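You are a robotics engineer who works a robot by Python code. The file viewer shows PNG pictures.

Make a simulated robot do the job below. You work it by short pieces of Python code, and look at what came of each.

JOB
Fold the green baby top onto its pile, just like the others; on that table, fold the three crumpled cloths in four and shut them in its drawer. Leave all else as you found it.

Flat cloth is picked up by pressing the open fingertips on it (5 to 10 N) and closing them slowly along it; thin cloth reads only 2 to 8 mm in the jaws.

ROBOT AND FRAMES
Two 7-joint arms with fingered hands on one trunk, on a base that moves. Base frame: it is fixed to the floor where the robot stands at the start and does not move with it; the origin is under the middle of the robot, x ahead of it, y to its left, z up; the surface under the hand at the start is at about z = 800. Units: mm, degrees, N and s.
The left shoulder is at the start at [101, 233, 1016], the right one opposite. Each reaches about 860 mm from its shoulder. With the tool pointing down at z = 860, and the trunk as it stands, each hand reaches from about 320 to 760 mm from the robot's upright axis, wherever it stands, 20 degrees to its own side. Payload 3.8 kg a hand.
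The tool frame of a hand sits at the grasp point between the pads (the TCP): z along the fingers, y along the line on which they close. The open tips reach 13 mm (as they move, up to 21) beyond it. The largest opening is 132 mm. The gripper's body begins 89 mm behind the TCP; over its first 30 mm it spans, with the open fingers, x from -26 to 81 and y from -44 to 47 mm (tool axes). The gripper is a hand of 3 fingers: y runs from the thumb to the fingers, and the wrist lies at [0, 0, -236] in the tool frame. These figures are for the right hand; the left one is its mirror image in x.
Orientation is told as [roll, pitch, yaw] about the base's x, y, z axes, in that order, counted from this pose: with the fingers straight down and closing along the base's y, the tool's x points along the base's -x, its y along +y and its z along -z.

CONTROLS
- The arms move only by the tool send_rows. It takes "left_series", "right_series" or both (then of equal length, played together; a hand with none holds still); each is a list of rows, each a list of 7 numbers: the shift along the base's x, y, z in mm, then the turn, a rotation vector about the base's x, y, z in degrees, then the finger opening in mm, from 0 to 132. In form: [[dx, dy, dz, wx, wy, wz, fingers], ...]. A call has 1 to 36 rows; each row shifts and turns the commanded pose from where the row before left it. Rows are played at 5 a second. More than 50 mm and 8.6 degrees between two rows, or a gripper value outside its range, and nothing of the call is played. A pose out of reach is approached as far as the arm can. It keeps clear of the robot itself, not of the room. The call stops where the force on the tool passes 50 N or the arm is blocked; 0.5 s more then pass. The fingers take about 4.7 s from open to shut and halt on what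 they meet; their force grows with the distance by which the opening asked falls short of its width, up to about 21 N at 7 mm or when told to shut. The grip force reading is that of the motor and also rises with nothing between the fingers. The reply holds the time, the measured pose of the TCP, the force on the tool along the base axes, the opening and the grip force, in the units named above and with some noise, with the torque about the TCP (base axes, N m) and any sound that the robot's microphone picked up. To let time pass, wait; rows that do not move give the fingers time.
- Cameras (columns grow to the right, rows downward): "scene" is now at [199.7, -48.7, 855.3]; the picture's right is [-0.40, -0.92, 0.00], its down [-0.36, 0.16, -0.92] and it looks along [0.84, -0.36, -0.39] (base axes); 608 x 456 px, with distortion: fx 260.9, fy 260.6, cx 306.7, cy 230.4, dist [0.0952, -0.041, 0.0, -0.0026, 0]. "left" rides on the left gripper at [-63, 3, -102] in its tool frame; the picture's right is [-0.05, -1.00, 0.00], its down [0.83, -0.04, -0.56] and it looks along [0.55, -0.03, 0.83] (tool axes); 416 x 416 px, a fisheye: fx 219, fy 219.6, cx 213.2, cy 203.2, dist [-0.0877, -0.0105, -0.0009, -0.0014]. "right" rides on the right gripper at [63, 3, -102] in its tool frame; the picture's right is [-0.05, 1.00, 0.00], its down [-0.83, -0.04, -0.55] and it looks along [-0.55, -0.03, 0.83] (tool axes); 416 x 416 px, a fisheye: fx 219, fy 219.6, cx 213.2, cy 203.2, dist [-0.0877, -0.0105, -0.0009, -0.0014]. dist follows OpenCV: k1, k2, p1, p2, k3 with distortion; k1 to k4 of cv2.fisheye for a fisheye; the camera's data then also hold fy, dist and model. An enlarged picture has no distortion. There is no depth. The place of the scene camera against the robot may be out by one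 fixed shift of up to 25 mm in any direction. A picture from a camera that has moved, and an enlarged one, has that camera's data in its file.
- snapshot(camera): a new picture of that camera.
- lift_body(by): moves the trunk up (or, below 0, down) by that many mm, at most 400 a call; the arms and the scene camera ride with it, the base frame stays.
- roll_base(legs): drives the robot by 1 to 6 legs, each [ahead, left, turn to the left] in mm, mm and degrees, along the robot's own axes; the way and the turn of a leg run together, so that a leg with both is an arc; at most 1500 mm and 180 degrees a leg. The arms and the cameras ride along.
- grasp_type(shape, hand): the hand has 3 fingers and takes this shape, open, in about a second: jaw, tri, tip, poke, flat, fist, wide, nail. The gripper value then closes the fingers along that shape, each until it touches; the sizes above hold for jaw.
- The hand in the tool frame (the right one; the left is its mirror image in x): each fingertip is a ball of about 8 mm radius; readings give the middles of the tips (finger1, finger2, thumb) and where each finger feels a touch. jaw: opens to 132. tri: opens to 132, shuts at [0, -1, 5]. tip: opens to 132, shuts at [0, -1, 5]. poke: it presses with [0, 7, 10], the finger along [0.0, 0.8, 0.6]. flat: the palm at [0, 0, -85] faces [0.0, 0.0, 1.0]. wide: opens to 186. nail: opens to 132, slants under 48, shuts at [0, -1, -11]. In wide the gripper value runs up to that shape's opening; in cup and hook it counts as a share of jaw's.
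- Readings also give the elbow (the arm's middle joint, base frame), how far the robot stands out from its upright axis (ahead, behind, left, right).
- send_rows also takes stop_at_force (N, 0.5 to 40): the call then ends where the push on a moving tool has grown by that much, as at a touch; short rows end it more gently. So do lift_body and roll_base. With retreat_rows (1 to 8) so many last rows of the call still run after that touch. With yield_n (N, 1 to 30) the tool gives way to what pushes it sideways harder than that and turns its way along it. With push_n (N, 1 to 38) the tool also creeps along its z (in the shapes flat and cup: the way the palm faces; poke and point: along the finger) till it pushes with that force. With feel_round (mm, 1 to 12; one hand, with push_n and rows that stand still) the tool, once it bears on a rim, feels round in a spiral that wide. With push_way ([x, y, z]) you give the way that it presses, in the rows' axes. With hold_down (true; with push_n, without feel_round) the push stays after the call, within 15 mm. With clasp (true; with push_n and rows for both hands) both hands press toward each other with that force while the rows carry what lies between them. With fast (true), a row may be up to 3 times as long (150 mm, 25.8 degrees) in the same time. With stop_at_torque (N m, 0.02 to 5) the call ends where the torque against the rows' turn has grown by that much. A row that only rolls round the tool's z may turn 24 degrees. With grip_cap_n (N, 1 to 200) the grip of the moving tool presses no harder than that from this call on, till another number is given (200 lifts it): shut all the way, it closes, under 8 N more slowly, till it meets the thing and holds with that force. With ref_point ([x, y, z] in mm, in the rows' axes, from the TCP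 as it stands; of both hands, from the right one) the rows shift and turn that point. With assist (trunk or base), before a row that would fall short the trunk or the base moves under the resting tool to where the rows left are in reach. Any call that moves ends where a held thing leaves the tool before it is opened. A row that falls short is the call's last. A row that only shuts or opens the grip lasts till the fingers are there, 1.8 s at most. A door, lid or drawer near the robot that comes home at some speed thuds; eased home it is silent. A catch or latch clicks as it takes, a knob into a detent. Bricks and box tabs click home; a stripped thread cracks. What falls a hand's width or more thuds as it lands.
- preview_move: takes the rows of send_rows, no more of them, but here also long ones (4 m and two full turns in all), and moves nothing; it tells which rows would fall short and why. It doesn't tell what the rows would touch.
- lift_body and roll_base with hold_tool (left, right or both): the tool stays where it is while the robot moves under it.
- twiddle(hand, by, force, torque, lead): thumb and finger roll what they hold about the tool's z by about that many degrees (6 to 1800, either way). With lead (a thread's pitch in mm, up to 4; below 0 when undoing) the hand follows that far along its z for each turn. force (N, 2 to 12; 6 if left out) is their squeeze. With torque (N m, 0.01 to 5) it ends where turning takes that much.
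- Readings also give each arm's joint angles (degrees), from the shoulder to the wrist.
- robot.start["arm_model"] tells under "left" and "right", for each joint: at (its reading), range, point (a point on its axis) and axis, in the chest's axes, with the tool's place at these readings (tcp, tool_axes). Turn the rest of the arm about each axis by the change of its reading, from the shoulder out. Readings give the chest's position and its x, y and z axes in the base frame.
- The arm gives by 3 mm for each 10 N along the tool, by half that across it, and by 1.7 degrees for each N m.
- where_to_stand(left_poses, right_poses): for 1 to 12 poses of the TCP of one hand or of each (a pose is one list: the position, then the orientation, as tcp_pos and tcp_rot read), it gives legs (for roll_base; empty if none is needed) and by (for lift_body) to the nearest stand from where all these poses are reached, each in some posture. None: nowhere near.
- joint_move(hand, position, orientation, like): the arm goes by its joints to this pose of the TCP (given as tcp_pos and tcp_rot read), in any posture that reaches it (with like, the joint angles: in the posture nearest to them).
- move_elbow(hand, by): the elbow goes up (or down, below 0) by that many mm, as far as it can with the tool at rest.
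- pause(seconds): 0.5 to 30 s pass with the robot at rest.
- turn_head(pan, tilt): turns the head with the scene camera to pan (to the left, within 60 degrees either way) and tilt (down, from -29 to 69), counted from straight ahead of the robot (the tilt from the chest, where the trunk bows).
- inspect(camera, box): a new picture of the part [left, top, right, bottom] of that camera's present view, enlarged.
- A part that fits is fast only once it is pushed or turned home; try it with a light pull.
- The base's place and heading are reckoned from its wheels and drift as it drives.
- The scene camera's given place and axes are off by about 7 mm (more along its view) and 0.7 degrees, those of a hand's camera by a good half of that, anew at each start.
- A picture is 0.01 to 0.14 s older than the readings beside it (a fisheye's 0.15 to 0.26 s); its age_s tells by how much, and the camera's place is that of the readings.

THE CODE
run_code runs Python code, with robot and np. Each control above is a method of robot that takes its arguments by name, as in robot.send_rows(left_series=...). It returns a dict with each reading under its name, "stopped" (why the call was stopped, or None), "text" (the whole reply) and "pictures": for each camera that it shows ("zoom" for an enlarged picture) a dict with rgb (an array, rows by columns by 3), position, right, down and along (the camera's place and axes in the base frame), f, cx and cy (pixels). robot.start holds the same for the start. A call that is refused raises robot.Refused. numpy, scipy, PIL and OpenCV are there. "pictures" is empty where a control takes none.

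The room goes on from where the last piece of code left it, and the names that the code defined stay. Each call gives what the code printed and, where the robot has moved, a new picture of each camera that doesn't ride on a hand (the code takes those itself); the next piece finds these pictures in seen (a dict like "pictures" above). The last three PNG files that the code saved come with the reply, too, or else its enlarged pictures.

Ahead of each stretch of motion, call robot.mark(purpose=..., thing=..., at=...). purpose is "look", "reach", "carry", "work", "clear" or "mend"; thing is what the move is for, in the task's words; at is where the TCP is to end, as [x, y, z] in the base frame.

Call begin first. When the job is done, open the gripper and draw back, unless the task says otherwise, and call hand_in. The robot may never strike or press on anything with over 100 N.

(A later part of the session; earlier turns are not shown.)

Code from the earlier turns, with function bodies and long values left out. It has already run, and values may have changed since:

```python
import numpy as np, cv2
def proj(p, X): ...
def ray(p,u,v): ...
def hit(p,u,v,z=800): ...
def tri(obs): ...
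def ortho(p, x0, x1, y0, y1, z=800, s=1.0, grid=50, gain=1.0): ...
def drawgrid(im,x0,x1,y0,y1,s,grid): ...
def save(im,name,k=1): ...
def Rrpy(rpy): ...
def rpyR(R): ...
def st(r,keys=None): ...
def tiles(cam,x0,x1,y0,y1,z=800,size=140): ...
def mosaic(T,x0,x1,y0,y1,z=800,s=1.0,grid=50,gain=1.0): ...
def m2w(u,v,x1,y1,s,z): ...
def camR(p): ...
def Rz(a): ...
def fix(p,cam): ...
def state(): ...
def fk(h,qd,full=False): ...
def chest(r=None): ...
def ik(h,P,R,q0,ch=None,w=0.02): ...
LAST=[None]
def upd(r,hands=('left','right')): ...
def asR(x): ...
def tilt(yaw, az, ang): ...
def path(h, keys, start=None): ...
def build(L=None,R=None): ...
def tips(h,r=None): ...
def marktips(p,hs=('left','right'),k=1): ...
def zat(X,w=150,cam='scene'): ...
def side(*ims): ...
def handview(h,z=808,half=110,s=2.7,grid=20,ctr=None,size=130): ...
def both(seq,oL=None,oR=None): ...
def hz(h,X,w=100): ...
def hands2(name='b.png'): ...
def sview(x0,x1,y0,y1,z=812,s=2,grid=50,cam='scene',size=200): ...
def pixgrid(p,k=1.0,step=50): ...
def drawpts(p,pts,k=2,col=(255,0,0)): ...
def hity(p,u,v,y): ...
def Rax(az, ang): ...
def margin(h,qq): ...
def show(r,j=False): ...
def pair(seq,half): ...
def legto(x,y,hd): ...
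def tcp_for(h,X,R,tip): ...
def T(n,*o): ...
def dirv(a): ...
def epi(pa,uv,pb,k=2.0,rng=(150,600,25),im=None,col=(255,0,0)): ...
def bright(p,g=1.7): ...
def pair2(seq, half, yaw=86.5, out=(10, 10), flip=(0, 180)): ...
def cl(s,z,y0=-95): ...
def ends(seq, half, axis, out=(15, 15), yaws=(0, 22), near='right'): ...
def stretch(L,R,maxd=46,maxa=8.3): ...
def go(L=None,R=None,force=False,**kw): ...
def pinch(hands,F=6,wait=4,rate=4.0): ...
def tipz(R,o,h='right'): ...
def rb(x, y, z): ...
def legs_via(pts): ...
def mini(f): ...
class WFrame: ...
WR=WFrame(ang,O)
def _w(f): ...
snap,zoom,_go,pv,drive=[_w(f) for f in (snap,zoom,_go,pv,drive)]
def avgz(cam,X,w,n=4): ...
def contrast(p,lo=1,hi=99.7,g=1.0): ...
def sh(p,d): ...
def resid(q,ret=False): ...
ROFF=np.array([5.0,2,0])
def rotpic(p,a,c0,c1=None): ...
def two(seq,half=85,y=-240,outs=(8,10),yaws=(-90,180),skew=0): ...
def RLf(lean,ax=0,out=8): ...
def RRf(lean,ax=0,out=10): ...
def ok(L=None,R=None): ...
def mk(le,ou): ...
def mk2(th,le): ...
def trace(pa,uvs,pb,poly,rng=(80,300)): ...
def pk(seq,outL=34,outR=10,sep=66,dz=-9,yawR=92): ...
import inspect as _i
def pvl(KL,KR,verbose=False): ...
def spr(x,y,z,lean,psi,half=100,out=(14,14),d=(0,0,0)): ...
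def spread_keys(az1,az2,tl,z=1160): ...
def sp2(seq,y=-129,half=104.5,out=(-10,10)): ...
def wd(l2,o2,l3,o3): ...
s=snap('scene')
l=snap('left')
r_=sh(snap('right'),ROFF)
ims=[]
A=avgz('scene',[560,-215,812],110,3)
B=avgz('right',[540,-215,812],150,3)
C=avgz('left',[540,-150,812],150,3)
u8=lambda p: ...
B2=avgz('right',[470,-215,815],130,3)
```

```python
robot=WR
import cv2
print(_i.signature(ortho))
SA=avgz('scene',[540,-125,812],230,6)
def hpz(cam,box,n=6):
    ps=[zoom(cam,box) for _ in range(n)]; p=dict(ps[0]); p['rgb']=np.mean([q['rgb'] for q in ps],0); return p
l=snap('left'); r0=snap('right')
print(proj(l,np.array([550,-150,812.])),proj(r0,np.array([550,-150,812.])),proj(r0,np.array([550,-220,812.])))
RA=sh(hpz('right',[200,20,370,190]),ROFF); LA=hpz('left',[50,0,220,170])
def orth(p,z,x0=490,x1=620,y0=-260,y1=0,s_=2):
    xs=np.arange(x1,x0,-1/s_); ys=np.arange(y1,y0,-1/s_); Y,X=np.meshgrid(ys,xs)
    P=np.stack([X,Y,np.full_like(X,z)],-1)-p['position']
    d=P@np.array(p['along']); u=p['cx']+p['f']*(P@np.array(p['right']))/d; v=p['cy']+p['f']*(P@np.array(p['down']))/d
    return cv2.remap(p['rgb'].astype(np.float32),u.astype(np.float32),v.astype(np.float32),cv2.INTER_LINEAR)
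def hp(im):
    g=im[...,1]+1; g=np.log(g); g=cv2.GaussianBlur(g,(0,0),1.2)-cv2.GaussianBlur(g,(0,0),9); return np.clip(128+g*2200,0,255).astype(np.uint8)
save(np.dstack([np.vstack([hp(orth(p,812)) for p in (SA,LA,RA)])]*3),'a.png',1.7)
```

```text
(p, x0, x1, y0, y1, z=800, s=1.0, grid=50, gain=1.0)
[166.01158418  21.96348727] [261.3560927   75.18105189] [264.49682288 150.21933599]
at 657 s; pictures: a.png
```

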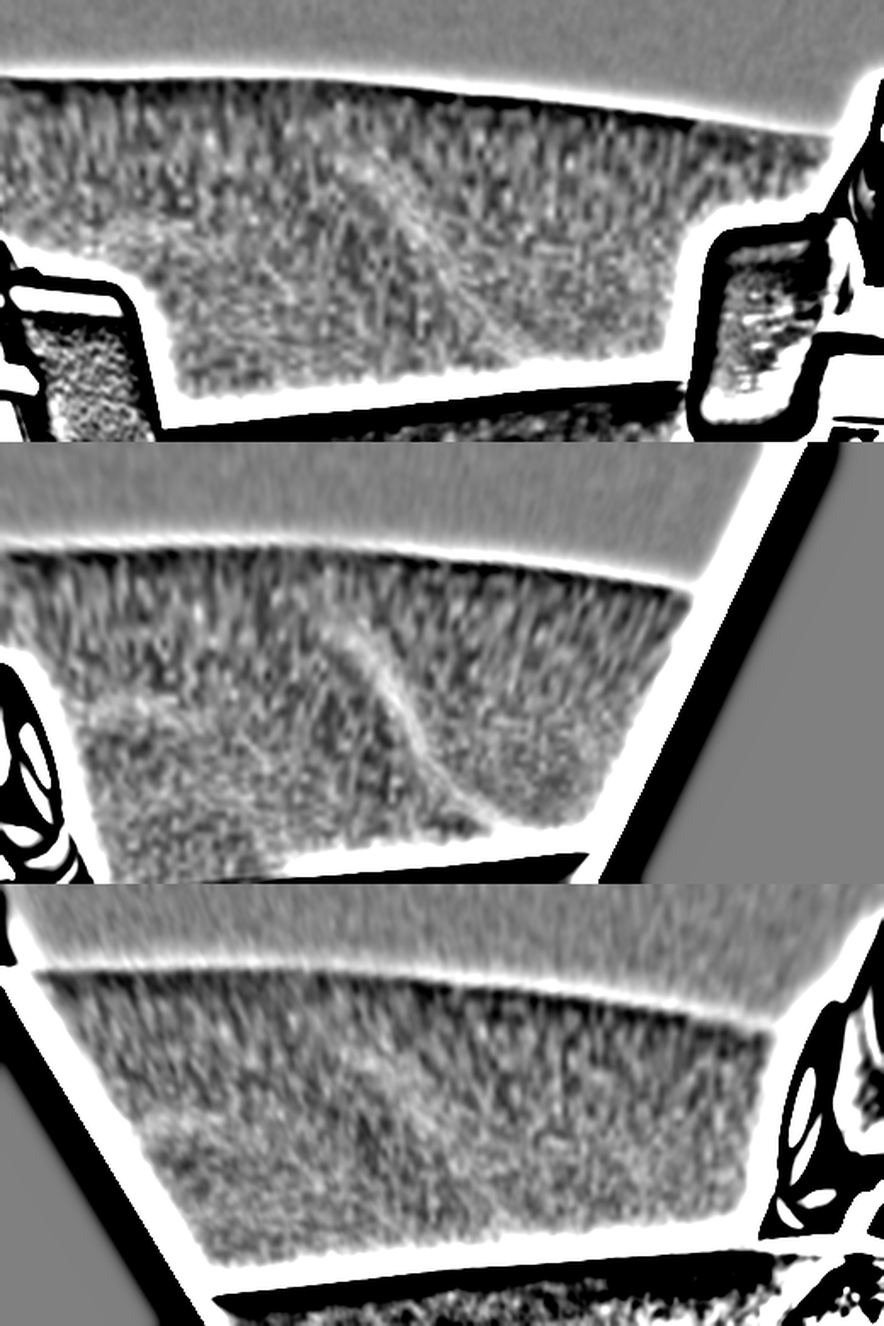

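```python
robot=WR
def hpf(p):
    g=np.log(p['rgb'][...,1].astype(np.float32)+1); return cv2.GaussianBlur(g,(0,0),1.0)-cv2.GaussianBlur(g,(0,0),7)
def samp(p,G,P):
    Q=P-p['position']; d=Q@np.array(p['along']); u=p['cx']+p['f']*(Q@np.array(p['right']))/d; v=p['cy']+p['f']*(Q@np.array(p['down']))/d
    return cv2.remap(G,u.astype(np.float32),v.astype(np.float32),cv2.INTER_LINEAR)
def stereo(pa,pb,Xapp,slopes=(0,20,40),zr=(798,845),hy=14,hx=6,dxs=np.arange(-5,5.1,1)):
    Ga,Gb=hpf(pa),hpf(pb); D=np.array(Xapp,float)-pa['position']; best=(-1,)
    a,b=np.meshgrid(np.arange(-hx,hx+.1,.6),np.arange(-hy,hy+.1,.6),indexing='ij')
    for z in np.arange(*zr,0.7):
        X=pa['position']+D*(z-pa['position'][2])/D[2]
        for sl in slopes:
            e=np.array([np.cos(np.radians(sl)),0,np.sin(np.radians(sl))]); P=X+a[...,None]*e+b[...,None]*np.array([0,1.,0])
            A_=samp(pa,Ga,P); A_=A_-A_.mean(1,keepdims=True); A_/=np.linalg.norm(A_)+1e-9
            for dx in dxs:
                B_=samp(pb,Gb,P+np.array([dx*.5,0,dx*.85])); B_=B_-B_.mean(1,keepdims=True); c=(A_*B_).sum()/(np.linalg.norm(B_)+1e-9)
                if c>best[0]: best=(round(float(c),2),X.round(0),sl,dx)
    return best
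for y in (-60,-110,-160,-190):
    for x in (580,565,550,530):
        if y<-150 and x>570: x=572
        print(y,x,stereo(RA,LA,[x,y,812]))
    print()
```

```text
-60 580 (0.72, array([594., -51., 805.]), 20, np.float64(-3.0))
-60 565 (0.71, array([586., -45., 800.]), 40, np.float64(-3.0))
-60 550 (0.85, array([573., -42., 798.]), 0, np.float64(-3.0))
-60 530 (0.76, array([550., -42., 798.]), 0, np.float64(-4.0))

-110 580 (0.92, array([ 588., -107.,  808.]), 20, np.float64(-2.0))
-110 565 (0.89, array([ 576., -105.,  806.]), 20, np.float64(-2.0))
-110 550 (0.88, array([ 563., -104.,  804.]), 0, np.float64(-3.0))
-110 530 (0.71, array([ 547., -101.,  800.]), 20, np.float64(-4.0))

-160 572 (0.85, array([ 584., -158.,  806.]), 40, np.float64(-2.0))
-160 565 (0.86, array([ 580., -158.,  804.]), 40, np.float64(-2.0))
-160 550 (0.87, array([ 571., -157.,  799.]), 20, np.float64(-2.0))
-160 530 (0.42, array([ 515., -163.,  823.]), 40, np.float64(-3.0))

-190 572 (0.83, array([ 582., -190.,  806.]), 40, np.float64(-2.0))
-190 565 (0.7, array([ 531., -189.,  831.]), 0, np.float64(5.0))
-190 550 (0.7, array([ 571., -191.,  799.]), 20, np.float64(-2.0))
-190 530 (0.66, array([ 548., -191.,  799.]), 0, np.float64(-3.0))
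at 657 s; pictures: none, as the robot has not moved
```

```python
robot=WR
def wd(l1,o1,l2,o2,l3,o3):
    kL,kR=sp2([(4,458,835,l1,22,(o1,10)),(5,428,838,l2,26,(o2,10)),(5,420,895,l3,30,(o3,12))],y=-125)
    for i,(a,b) in enumerate(zip(kL,kR)):
        a[1][0]-=2; b[1][0]+=3; a[1][1]+=[0,8,30][i]; b[1][1]-=[0,8,30][i]
    return kL,kR
for p in [(44,5,36,8,22,12),(42,4,34,4,20,10),(45,10,40,20,25,20),(44,0,38,-4,22,5),(40,5,30,8,15,12)]:
    print(p,ok(*wd(*p))[1][:150])
```

```text
(44, 5, 36, 8, 22, 12) every row is in reach
(42, 4, 34, 4, 20, 10) every row is in reach
(45, 10, 40, 20, 25, 20) left hand would fall short: row 6, 7, 8, 9 (row 6: joint 3, 5 at its end (1 is at the shoulder); short by 5.0 mm and 2.0 degrees; another posture of t
(44, 0, 38, -4, 22, 5) every row is in reach
(40, 5, 30, 8, 15, 12) every row is in reach
at 657 s; pictures: scene
```

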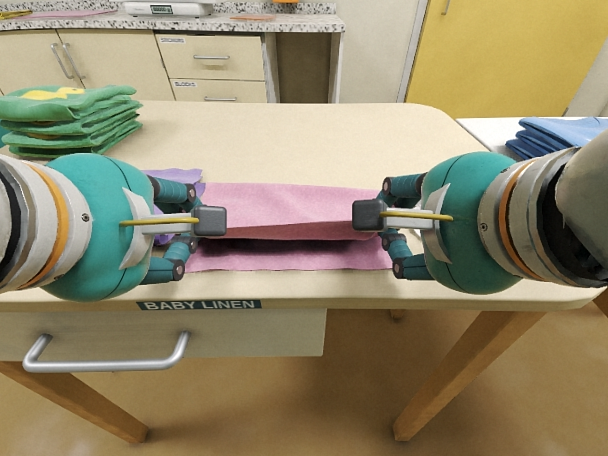

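```python
robot=WR
WR.mark('clear','pink cloth',[420,-125,895])
kL,kR=wd(44,5,36,8,22,12)
kL[1][1][2]=836; kR[1][1][2]=835
r=go(kL,kR); show(r,True)
save(sview(380,760,-380,120,z=808,s=2),'a.png'); hands2()
```

```text
L pos [417.5, 9.4, 894.7] rot [22.0, -11.0, -94.0] F [-0.5, 0.4, -1.1] open 27.2 grip 0.1 
R pos [422.8, -259.3, 894.1] rot [23.0, 11.0, -86.0] F [0.1, -0.5, 0.3] open 27.9 grip 0.0 
   ['stops so far: 1']
L pos [417.5, 9.4, 894.7] rot [22.0, -11.0, -94.0] F [-0.5, 0.4, -1.1] open 27.2 grip 0.1 q [111, 61, -124, 134, -133, 42, -66]
R pos [422.8, -259.3, 894.1] rot [23.0, 11.0, -86.0] F [0.1, -0.5, 0.3] open 27.9 grip 0.0 q [114, 57, -127, 133, 45, -40, 119]
   ['stops so far: 1']
at 660 s; pictures: scene, a.png, b.png
```

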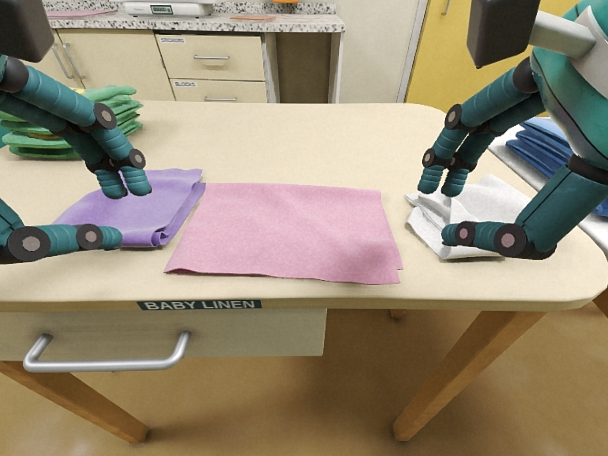

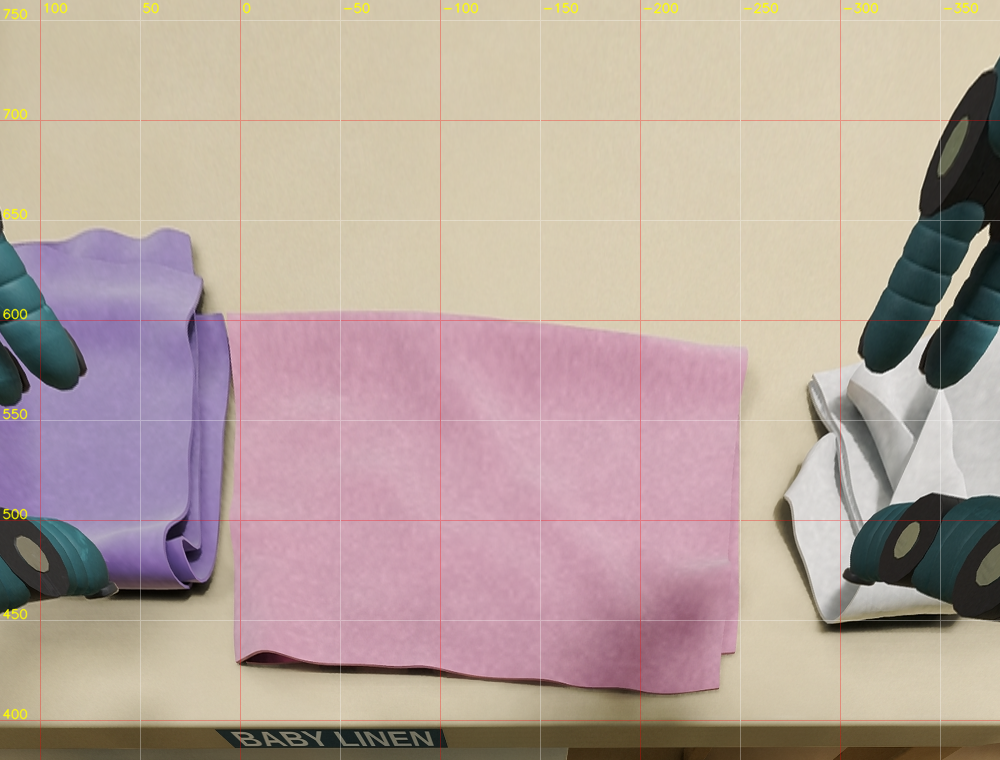

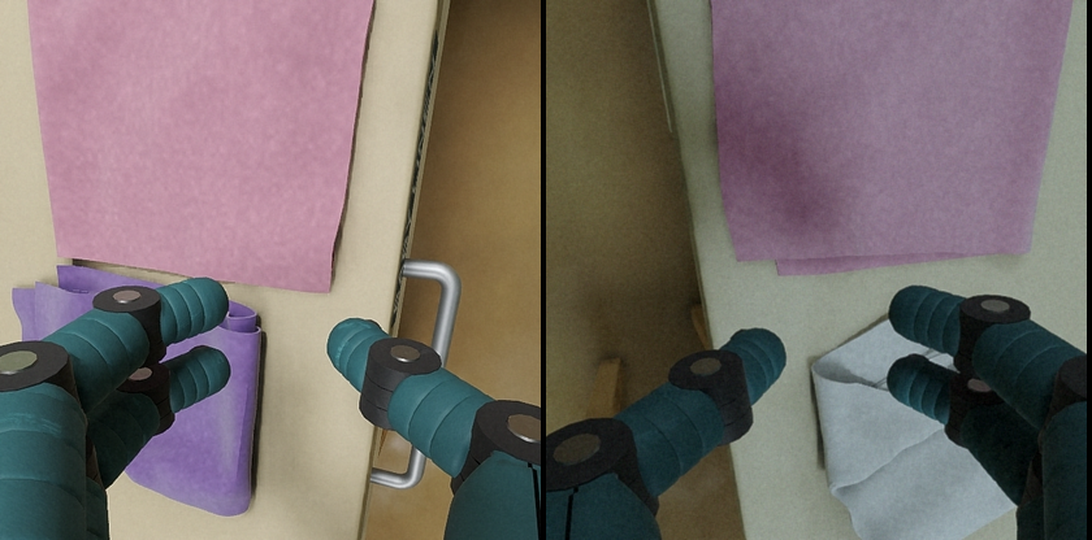

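```python
robot=WR
SH=zat([378,79,716],230); LH=zat([378,79,716],150,'left')
save(pixgrid(SH,1.5),'a.png'); save(pixgrid(LH,2),'b.png')
r=LAST[0]
for k in ('trunk travel left (down, up)','stands out','chest position','robot x, y, heading'): print(k,r[k])
```

```text
trunk travel left (down, up) [-483.0, -1.0]
stands out [430.0, 280.0, 490.0, 460.0]
chest position [13.8, -127.9, 1184.3]
robot x, y, heading [28.7, -126.6, 0.2]
at 660 s; pictures: a.png, b.png
```

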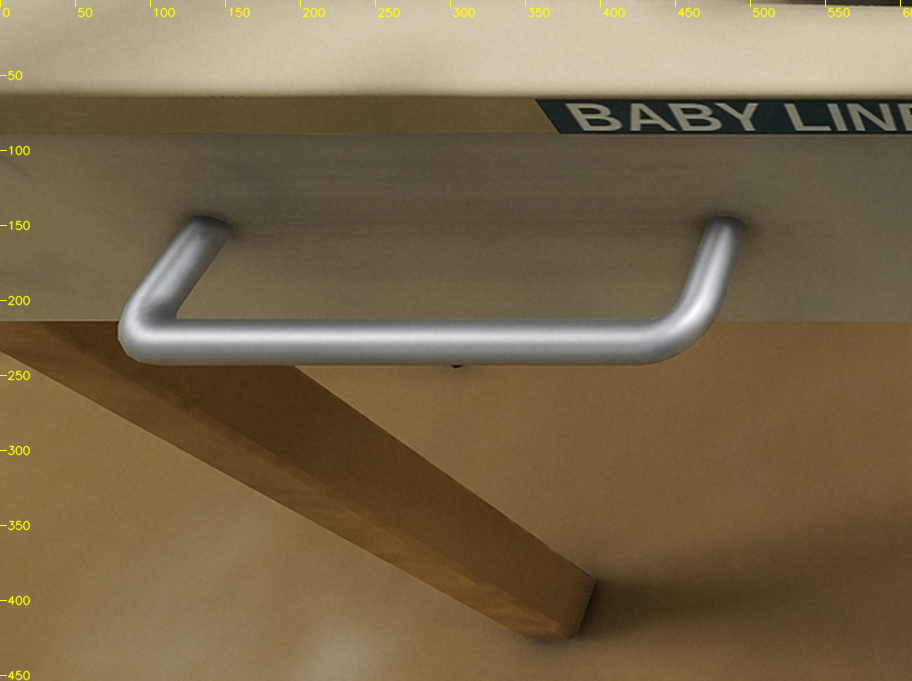

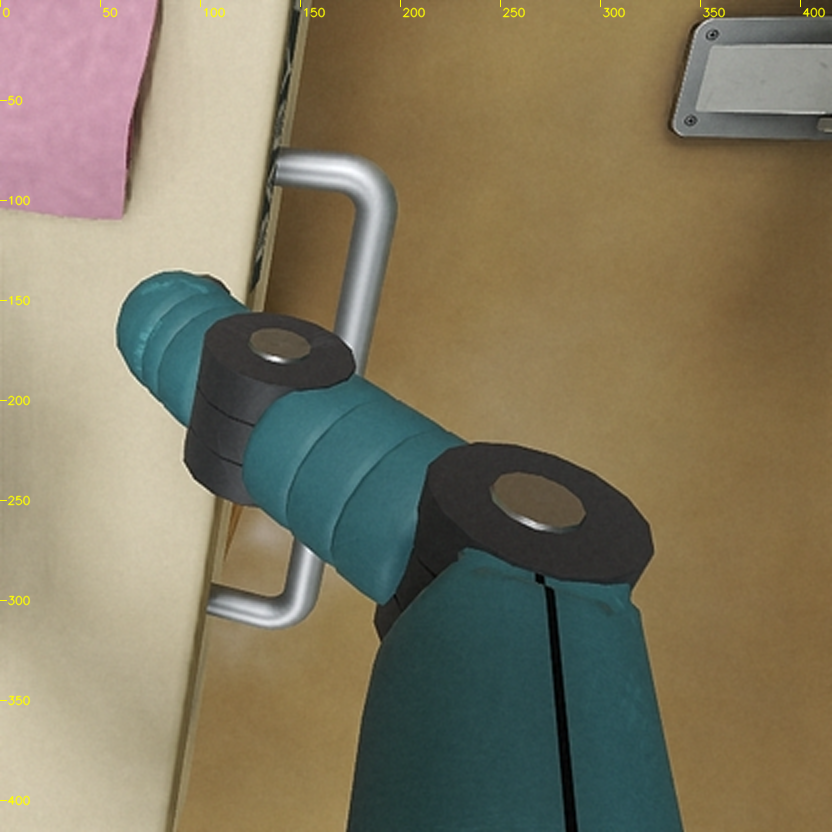

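```python
robot=WR
h1=T('corner R',(SH,455,219),(LH,184,89)); h2=T('corner L',(SH,91,219),(LH,147,304))
for xb in (-130,-180,-220):
  for lean,outL in ((60,0),(60,15),(70,10),(50,10)):
    d=np.array([28.7-xb,0,0]); Rh=Rax(0,lean)@Rax(-90,outL)@asR(-90)
    KL=[(np.array([470,30,880]),Rax(0,35)@Rax(-90,12)@asR(-90),40),(np.array([320,79,750])+d,Rh,40),(np.array([382,79,714])+d,Rh,40),(np.array([230,79,714])+d,Rh,0),(np.array([90,79,714])+d,Rh,0)]
    print(xb,lean,outL,pvl(KL,None)[:130].replace('\n',' '))
Z=zat([400,79,690],60); save(Z['rgb'],'a.png',1.3)
```

```text
corner R [379.    3.3 716. ] [1.9, 1.9]
corner L [374.5 146.1 728. ] [0.8, 0.8]
-130 60 0 left hand would fall short: row 2, 3, 4, 5 (row 2: joint 5 at its end (1 is at the shoulder); short by 100.0 mm and 20.0 degrees; 
-130 60 15 left hand would fall short: row 2, 3, 4, 5 (row 2: joint 5 at its end (1 is at the shoulder); short by 87.0 mm and 15.0 degrees; a
-130 70 10 left hand would fall short: row 2, 3, 4, 5 (row 2: joint 5 at its end (1 is at the shoulder); short by 108.0 mm and 27.0 degrees; 
-130 50 10 left hand would fall short: row 2, 3, 4, 5 (row 2: joint 5 at its end (1 is at the shoulder); short by 68.0 mm and 7.0 degrees; an
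-180 60 0 left hand would fall short: row 2, 3, 4, 5 (row 2: joint 5 at its end (1 is at the shoulder); short by 101.0 mm and 19.0 degrees; 
-180 60 15 left hand would fall short: row 5 (row 5: joint 5, 7 at its end (1 is at the shoulder); short by 117.0 mm and 1.0 degrees; another
-180 70 10 left hand would fall short: row 2, 3, 4, 5 (row 2: joint 5 at its end (1 is at the shoulder); short by 108.0 mm and 25.0 degrees; 
-180 50 10 left hand would fall short: row 2, 3, 4, 5 (row 2: joint 5 at its end (1 is at the shoulder); short by 60.0 mm and 6.0 degrees; an
-220 60 0 left hand would fall short: row 2, 3, 4, 5 (row 2: joint 5 at its end (1 is at the shoulder); short by 113.0 mm and 19.0 degrees; 
-220 60 15 left hand would fall short: row 5 (row 5: joint 5, 7 at its end (1 is at the shoulder); short by 71.0 mm and 1.0 degrees; another 
-220 70 10 left hand would fall short: row 2, 3, 4, 5 (row 2: joint 5 at its end (1 is at the shoulder); short by 113.0 mm and 24.0 degrees; 
-220 50 10 left hand would fall short: row 2, 3, 4, 5 (row 2: joint 5 at its end (1 is at the shoulder); short by 47.0 mm and 4.0 degrees; an
at 660 s; pictures: scene, a.png
```

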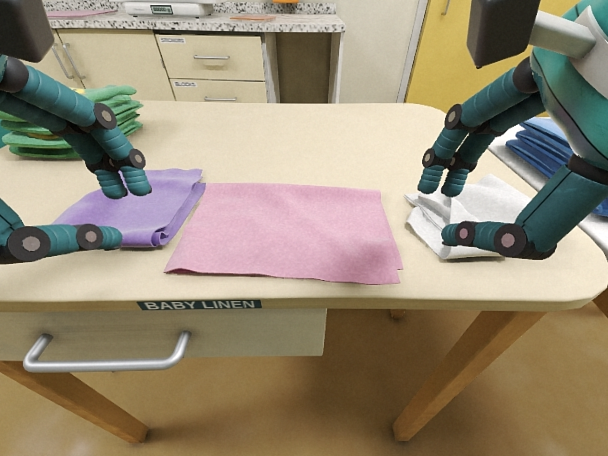

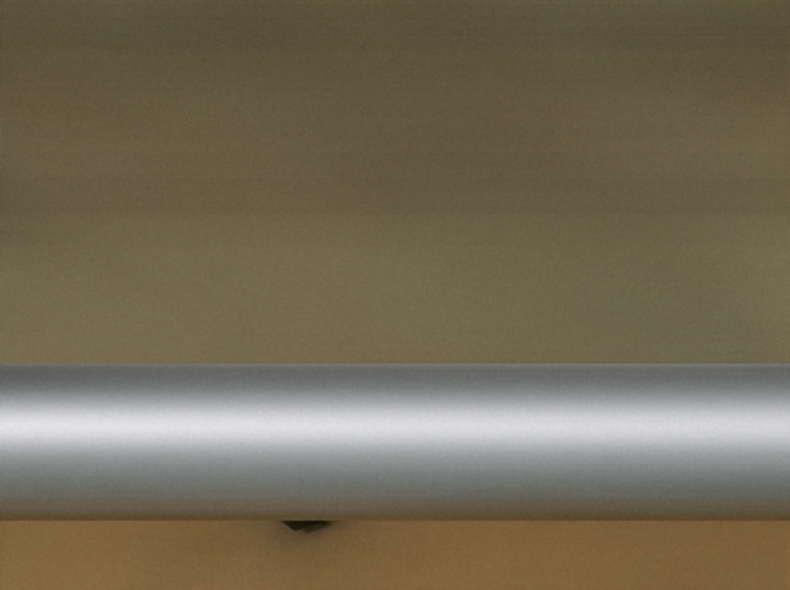

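```python
robot=WR
for xb in (-150,-200,-250):
  for lean,outL in ((60,25),(60,35),(50,25),(70,25)):
    d=np.array([28.7-xb,0,0]); Rh=Rax(0,lean)@Rax(-90,outL)@asR(-90)
    KL=[(np.array([470,30,880]),Rax(0,35)@Rax(-90,20)@asR(-90),40),(np.array([320,79,750])+d,Rh,40),(np.array([382,79,714])+d,Rh,40),(np.array([230,79,714])+d,Rh,0),(np.array([140,79,714])+d,Rh,0),(np.array([70,79,714])+d,Rh,0)]
    print(xb,lean,outL,pvl(KL,None)[:130].replace('\n',' '))
```

```text
-150 60 25 every row is in reach
-150 60 35 every row is in reach
-150 50 25 every row is in reach
-150 70 25 left hand would fall short: row 6 (row 6: joint 5, 7 at its end (1 is at the shoulder); short by 24.0 mm and 1.0 degrees; another 
-200 60 25 every row is in reach
-200 60 35 every row is in reach
-200 50 25 every row is in reach
-200 70 25 every row is in reach
-250 60 25 every row is in reach
-250 60 35 every row is in reach
-250 50 25 every row is in reach
-250 70 25 every row is in reach
at 660 s; pictures: scene
```

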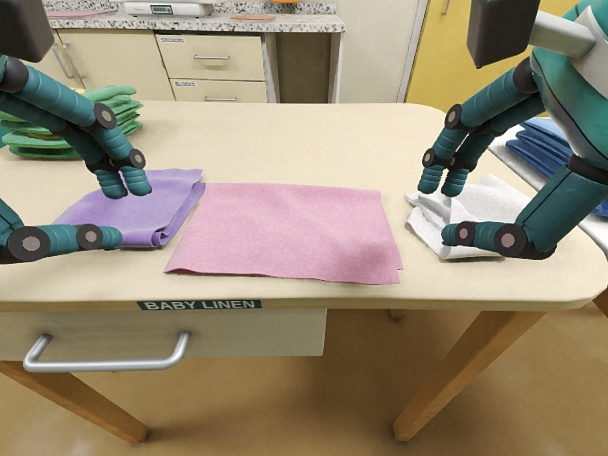

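```python
robot=WR
G1=avgz('scene',[520,-350,815],170,3); G2=avgz('right',[520,-350,815],170,3)
save(u8(G1),'a.png',2); save(np.clip(G2['rgb']*1.5,0,255).astype(np.uint8),'b.png',2.4)
```

```text
at 660 s; pictures: a.png, b.png
```

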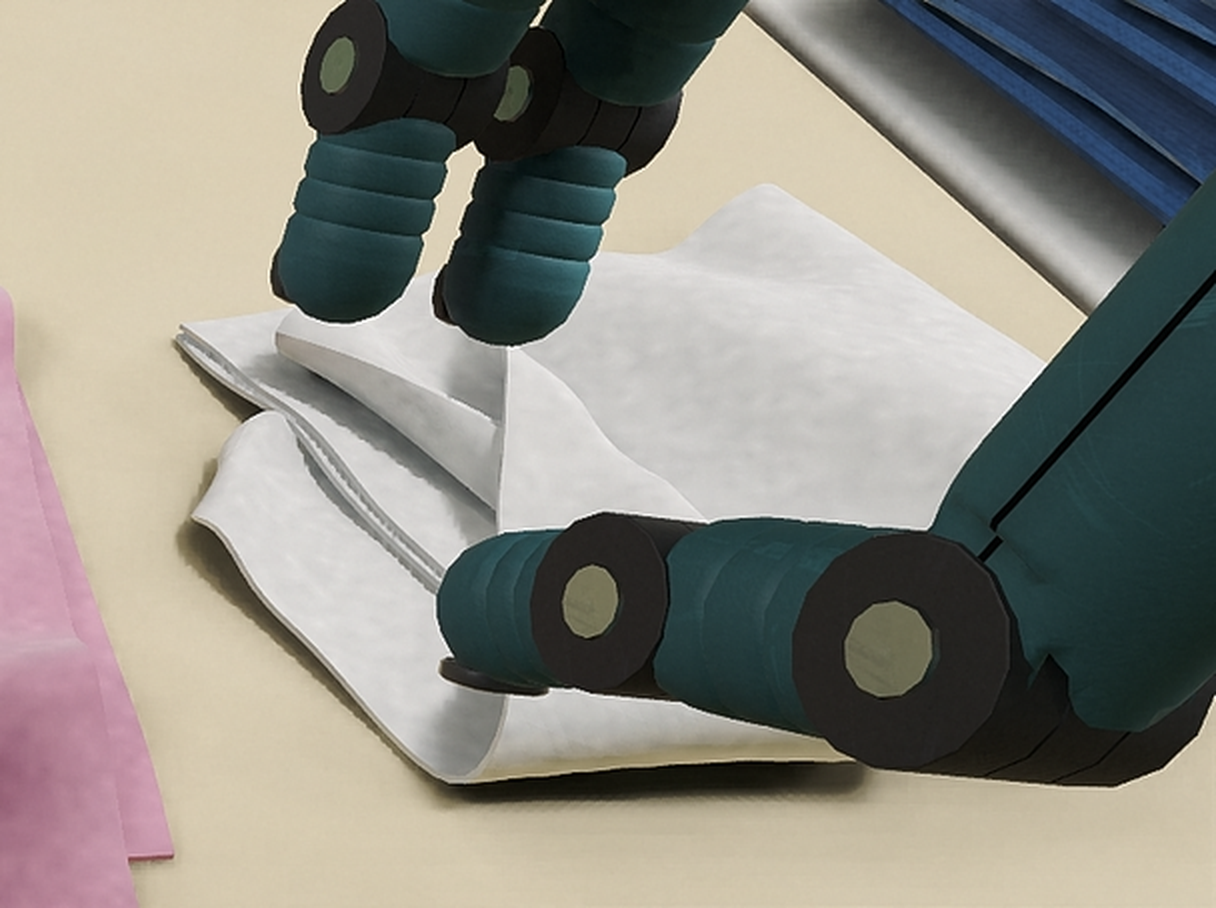

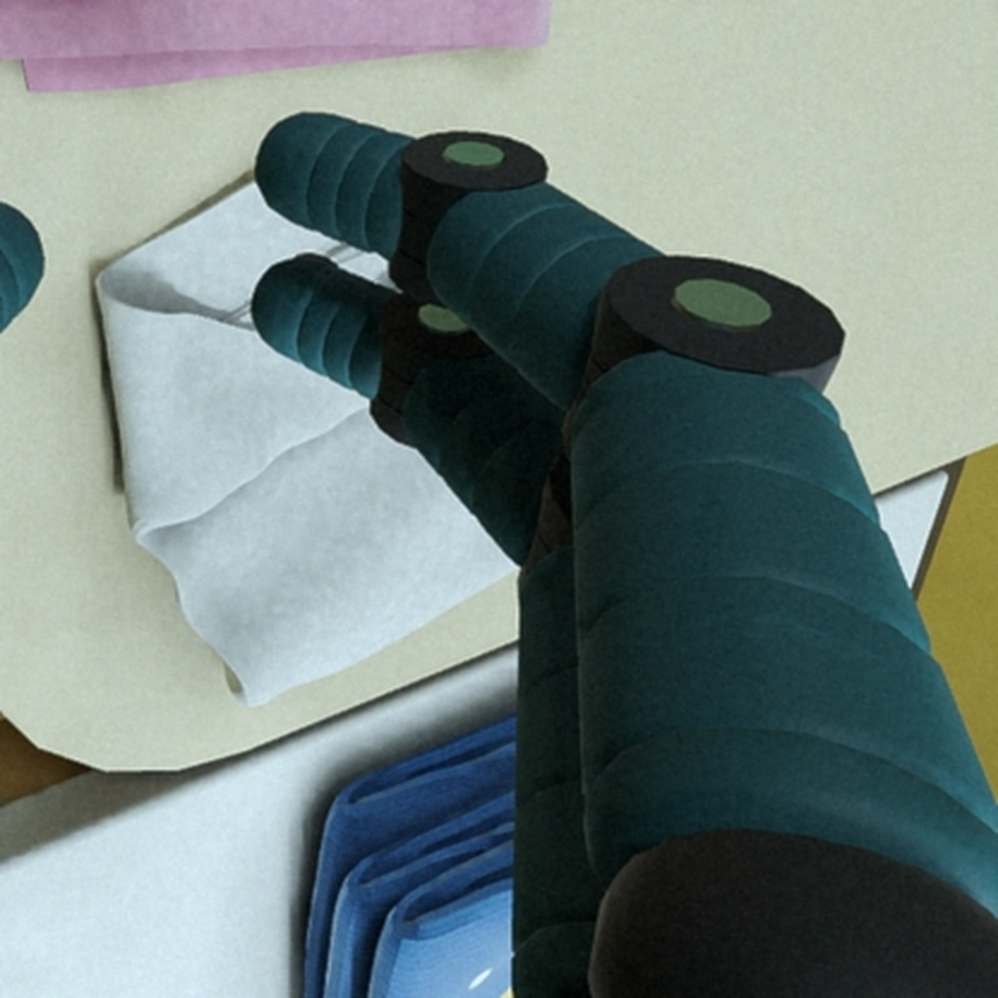

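```python
robot=WR
def ends2(seq,half=57.5,out=(6,12),off=(0,0,0)):
    # seq: n, centre, axis (azimuth from right hand to left hand), lean (>0: fingers point to the thumb side), opening
    kL=[];kR=[]
    for n,C,axis,lean,o,*rest in seq:
        C=np.array(C,float); e=np.array([*dirv(axis),0]); oo=rest[0] if rest else out; hf=rest[1] if len(rest)>1 else half
        kL.append((n,C+hf*e,Rax(axis-90,lean)@Rax(axis+180,oo[0])@asR(axis),o))
        kR.append((n,C-hf*e-np.array(off),Rax(axis-90,lean)@Rax(axis,oo[1])@asR(axis),o))
    return kL,kR
seqP=[(6,[510,-122,850],0,0,44),(3,[510,-122,812],0,0,44),(6,[510,-122,945],0,0,0),(12,[570,-88,945],90,0,0,(10,10)),(4,[590,-88,925],90,0,0,(10,10)),(4,[520,-88,880],90,25,0,(12,12)),(4,[440,-88,830],90,42,0,(14,14))]
kL,kR=ends2(seqP)
mid=([520,-30,885],Rax(0,8)@Rax(-90,8)@asR(-45),40),([430,-205,885],Rax(0,15)@Rax(90,8)@asR(-45),40)
print(pvl([mid[0]]+[k[1:] for k in kL],[mid[1]]+[k[1:] for k in kR]))
```

```text
left hand would fall short: row 8 (row 8: joint 5 at its end (1 is at the shoulder); short by 19.0 mm and 3.0 degrees; another posture of the arm reaches the last pose; with assist the robot looks for a place from which the rows are in reach)
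at 660 s; pictures: scene
```

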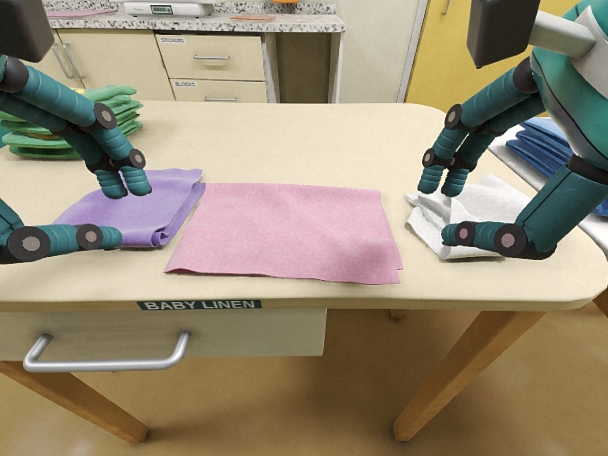

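```python
robot=WR
WR.mark('reach','pink cloth',[510,-122,812])
kL,kR=ends2([(6,[510,-122,838],0,0,44)],off=ROFF)
r=go([(6,)+mid[0]]+kL,[(6,)+mid[1]]+kR); show(r,True)
s=snap('scene'); Z=zat([480,-122,825],200)
save(drawpts(Z,[*tips('left'),*(tips('right')+ROFF)],1.6),'a.png')
save(side(handview('left',z=808,half=140,s=2.4),handview('right',z=808,half=140,s=2.4)),'b.png')
```

```text
L pos [567.2, -122.0, 838.8] rot [-1.0, 6.0, -0.0] F [-0.7, 0.4, -0.9] open 43.9 grip 0.1 
R pos [447.9, -123.4, 838.7] rot [-0.0, -12.0, 0.0] F [0.3, 0.3, 0.1] open 44.1 grip 0.0 
   ['stops so far: 1']
L pos [567.2, -122.0, 838.8] rot [-1.0, 6.0, -0.0] F [-0.7, 0.4, -0.9] open 43.9 grip 0.1 q [99, 14, -110, 45, -56, 69, -48]
R pos [447.9, -123.4, 838.7] rot [-0.0, -12.0, 0.0] F [0.3, 0.3, 0.1] open 44.1 grip 0.0 q [117, 20, -124, 101, 89, -40, 12]
   ['stops so far: 1']
at 663 s; pictures: scene, a.png, b.png
```

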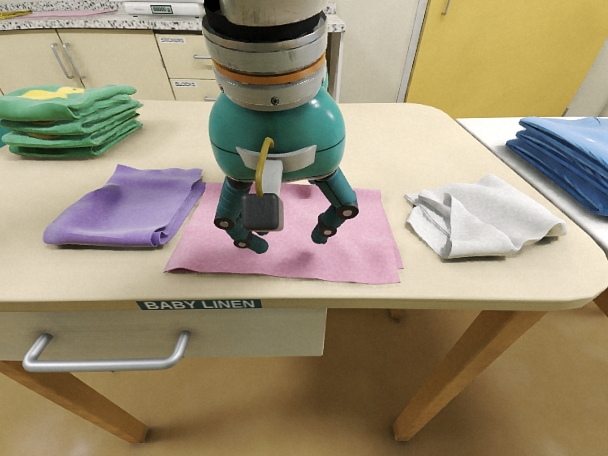

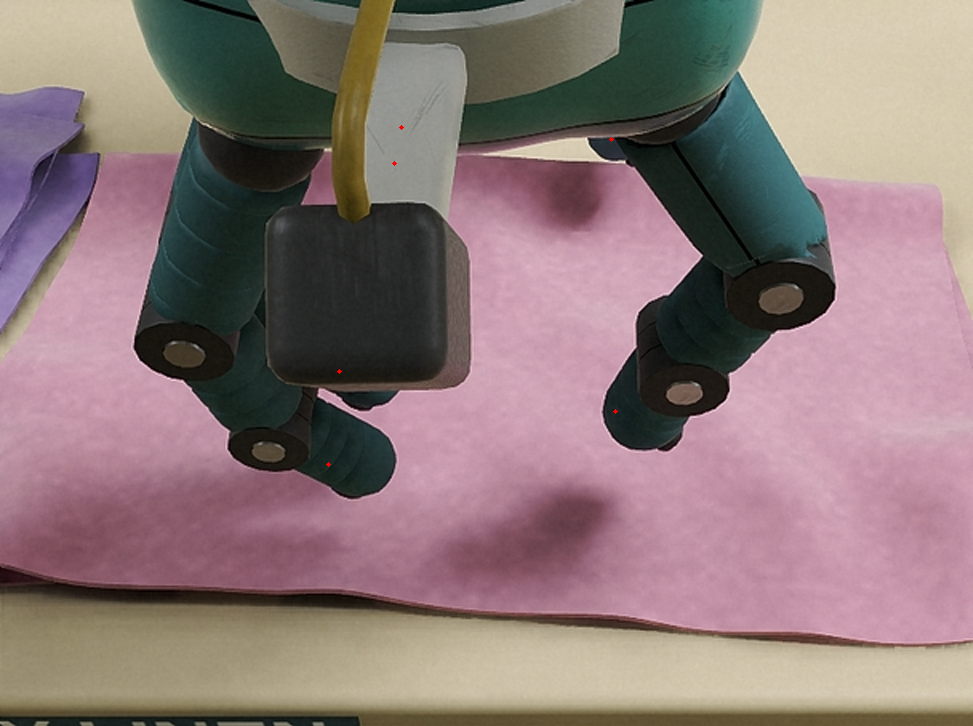

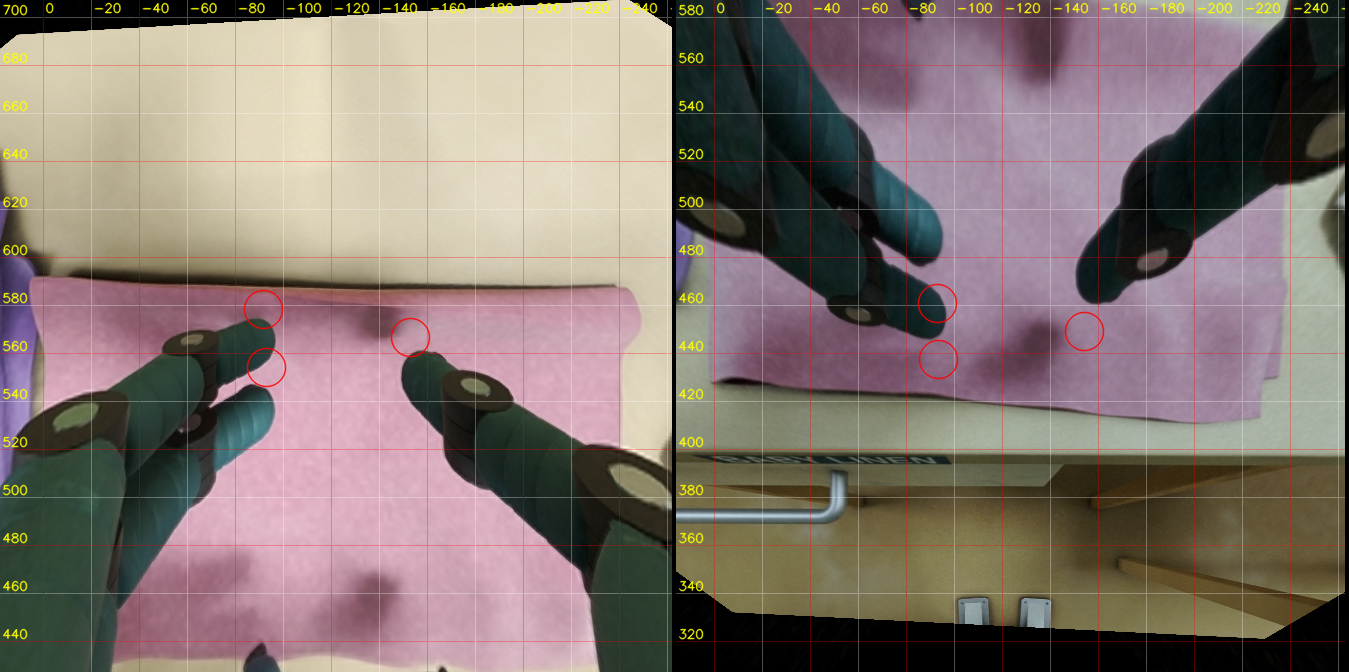

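```python
robot=WR
ROFF=np.array([5.,-3.,2.])
r=go([(4,[562,-124,817],None,44)],[(4,[449.5,-119,817],None,44)])
WR.mark('work','pink cloth',[506,-122,811])
r=pinch(['left','right'],F=8); show(r)
hands2()
Z=zat([480,-122,815],230); save(Z['rgb'],'a.png',1.6)
```

```text
L pos [562.6, -123.4, 817.6] rot [-1.0, 6.0, -0.0] F [-0.3, 0.9, 0.6] open 43.9 grip 0.0 
R pos [449.3, -119.6, 817.8] rot [-0.0, -12.0, 0.0] F [0.8, 0.2, 3.6] open 44.1 grip 0.0 
   ['stops so far: 1']
L pos [562.9, -123.6, 813.1] rot [-0.0, 5.0, -0.0] F [-0.9, 1.7, 7.3] open 11.2 grip 20.8 
R pos [450.3, -118.5, 815.0] rot [-0.0, -12.0, 0.0] F [1.1, 2.0, 7.4] open 5.1 grip 20.9 
   ['stops so far: 1']
L pos [562.9, -123.6, 813.1] rot [-0.0, 5.0, -0.0] F [-0.9, 1.7, 7.3] open 11.2 grip 20.8 
R pos [450.3, -118.5, 815.0] rot [-0.0, -12.0, 0.0] F [1.1, 2.0, 7.4] open 5.1 grip 20.9 
   ['stops so far: 1']
at 672 s; pictures: scene, b.png, a.png
```

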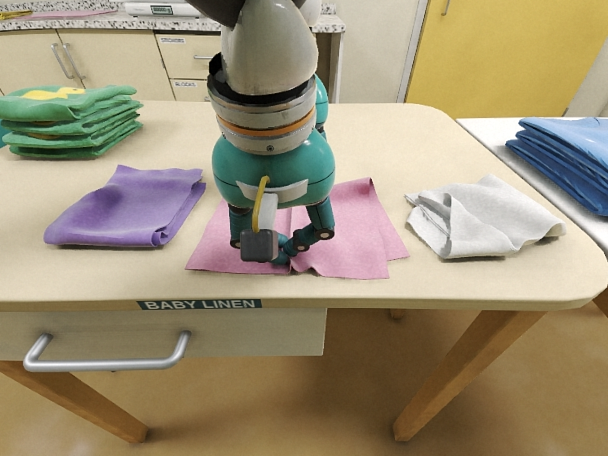

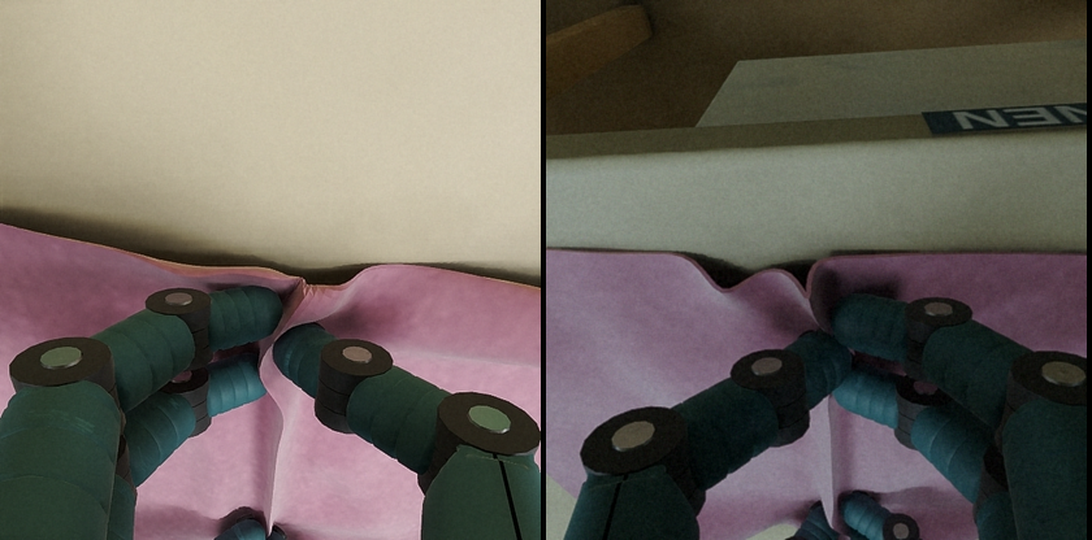

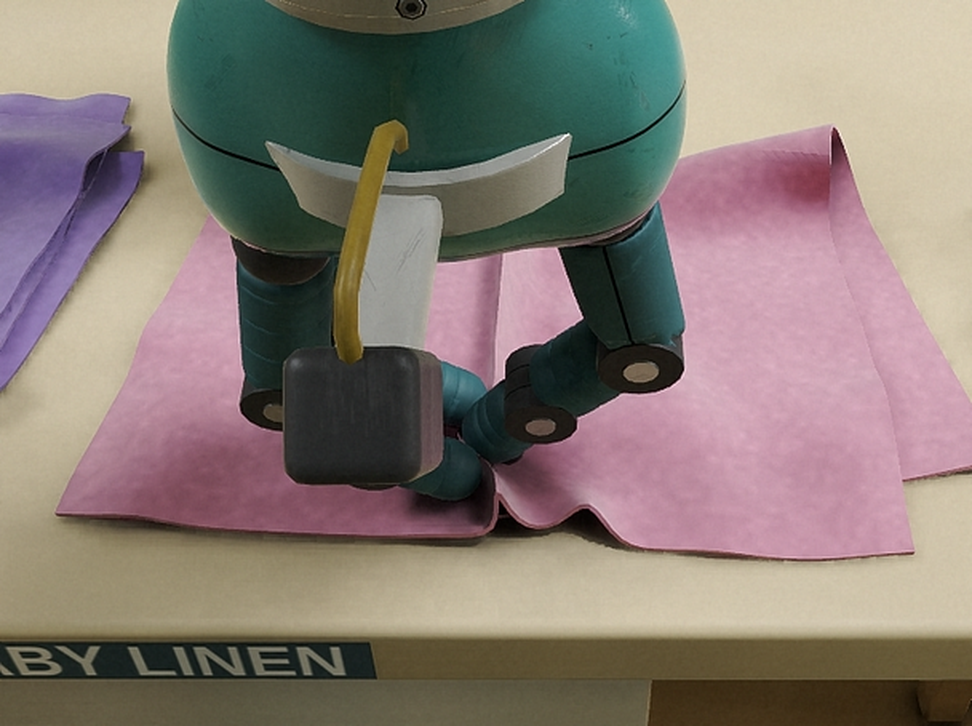

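```python
robot=WR
A=avgz('scene',[428,-125,808],70,3); B=avgz('right',[428,-125,808],90,3)
save(np.clip(A['rgb']*1.3,0,255).astype(np.uint8),'a.png',1.6); save(np.clip(B['rgb']*2.5,0,255).astype(np.uint8),'b.png',2)
save(sview(380,680,-320,60,z=806,s=2.4),'c.png')
```

```text
at 672 s; pictures: a.png, b.png, c.png
```

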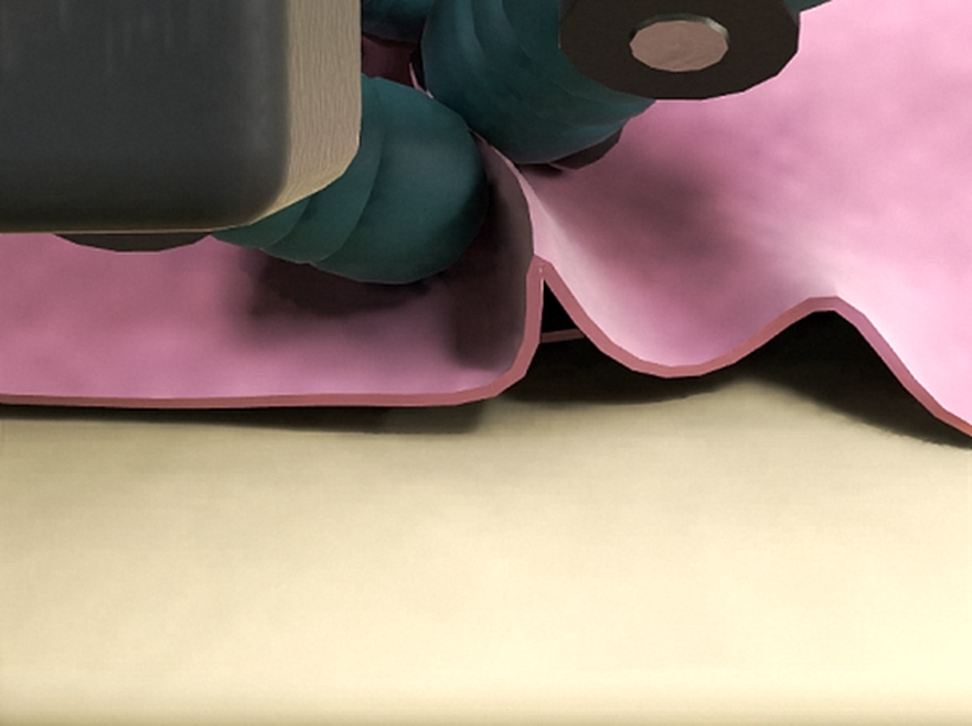

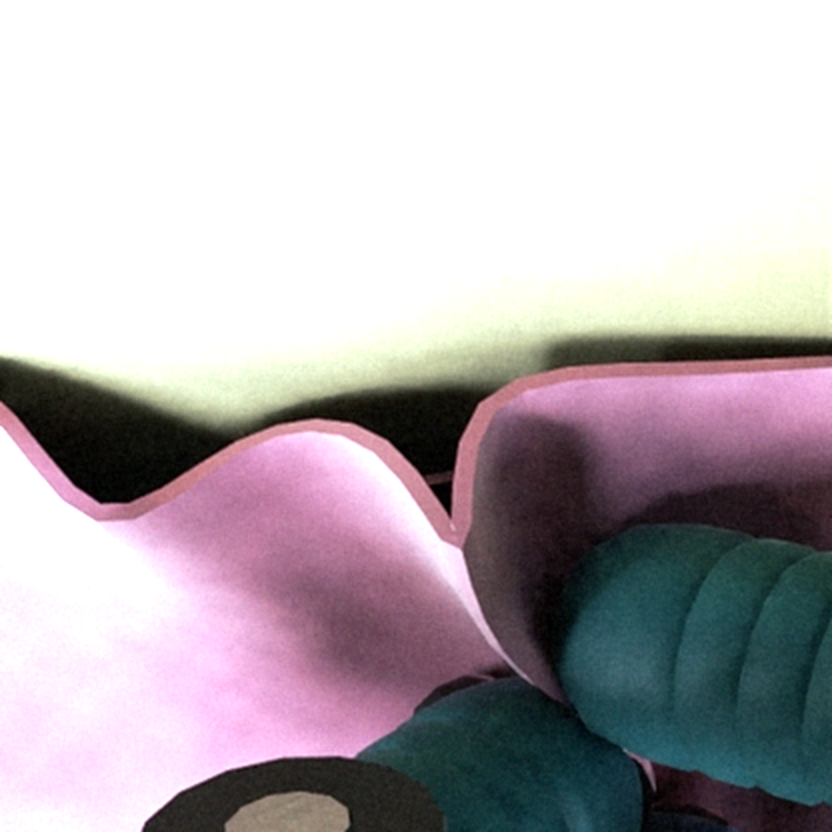

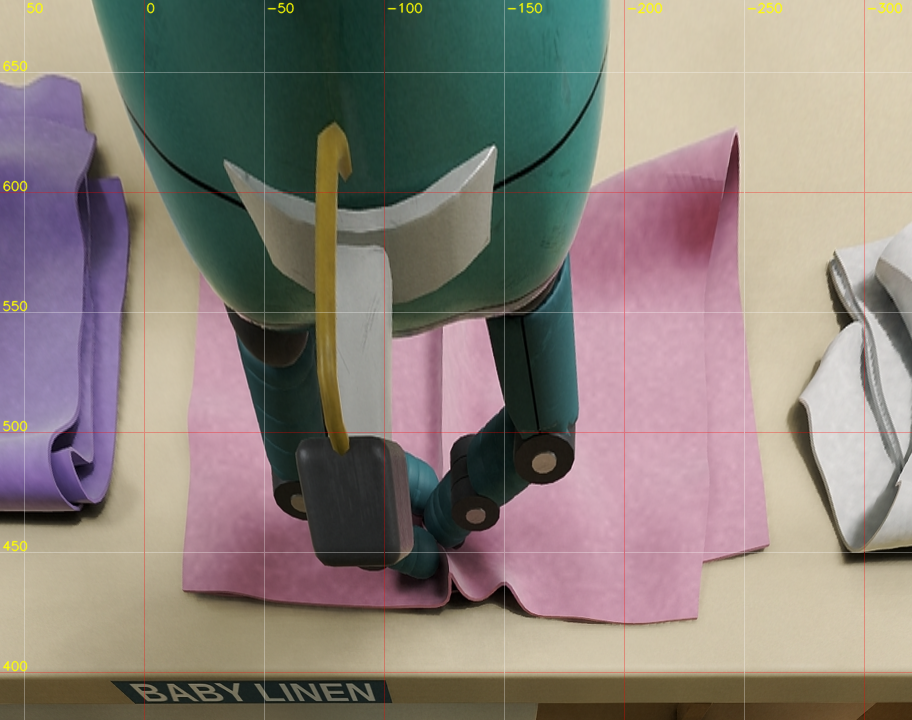

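```python
robot=WR
WR.mark('mend','pink cloth',[455,-119,835])
r=go(None,[(9,None,None,46),(2,None,None,46)],push_n=7,push_way=[0,0,-1]); print(r['right_torque'])
save(sview(380,680,-320,60,z=806,s=2.4),'c.png')
RL=Rax(180,12)@asR(0)
r=go([(2,[562,-124,816],None,0),(5,[558,-124,842],RL,0)],[(3,[451,-119,838],None,46),(4,[455,-119,845],None,46)])
save(sview(380,680,-320,60,z=806,s=2.4),'a.png'); hands2()
```

```text
L pos [563.1, -123.6, 813.4] rot [-0.0, 5.0, -0.0] F [-2.9, 2.1, 6.7] open 10.6 grip 20.6 
R pos [450.1, -119.1, 817.6] rot [-0.0, -13.0, 0.0] F [1.5, -0.8, 3.9] open 42.0 grip 0.1 
   ['stops so far: 1']
[0.08, 0.04, -0.03]
L pos [557.9, -124.1, 837.0] rot [-0.0, 13.0, -0.0] F [-0.4, 0.8, -0.6] open 6.7 grip 21.2 
R pos [454.6, -119.9, 842.7] rot [-1.0, -12.0, 0.0] F [-0.0, 0.2, 0.0] open 45.8 grip 0.0 
   ['stops so far: 1']
at 678 s; pictures: scene, c.png, a.png, b.png
```

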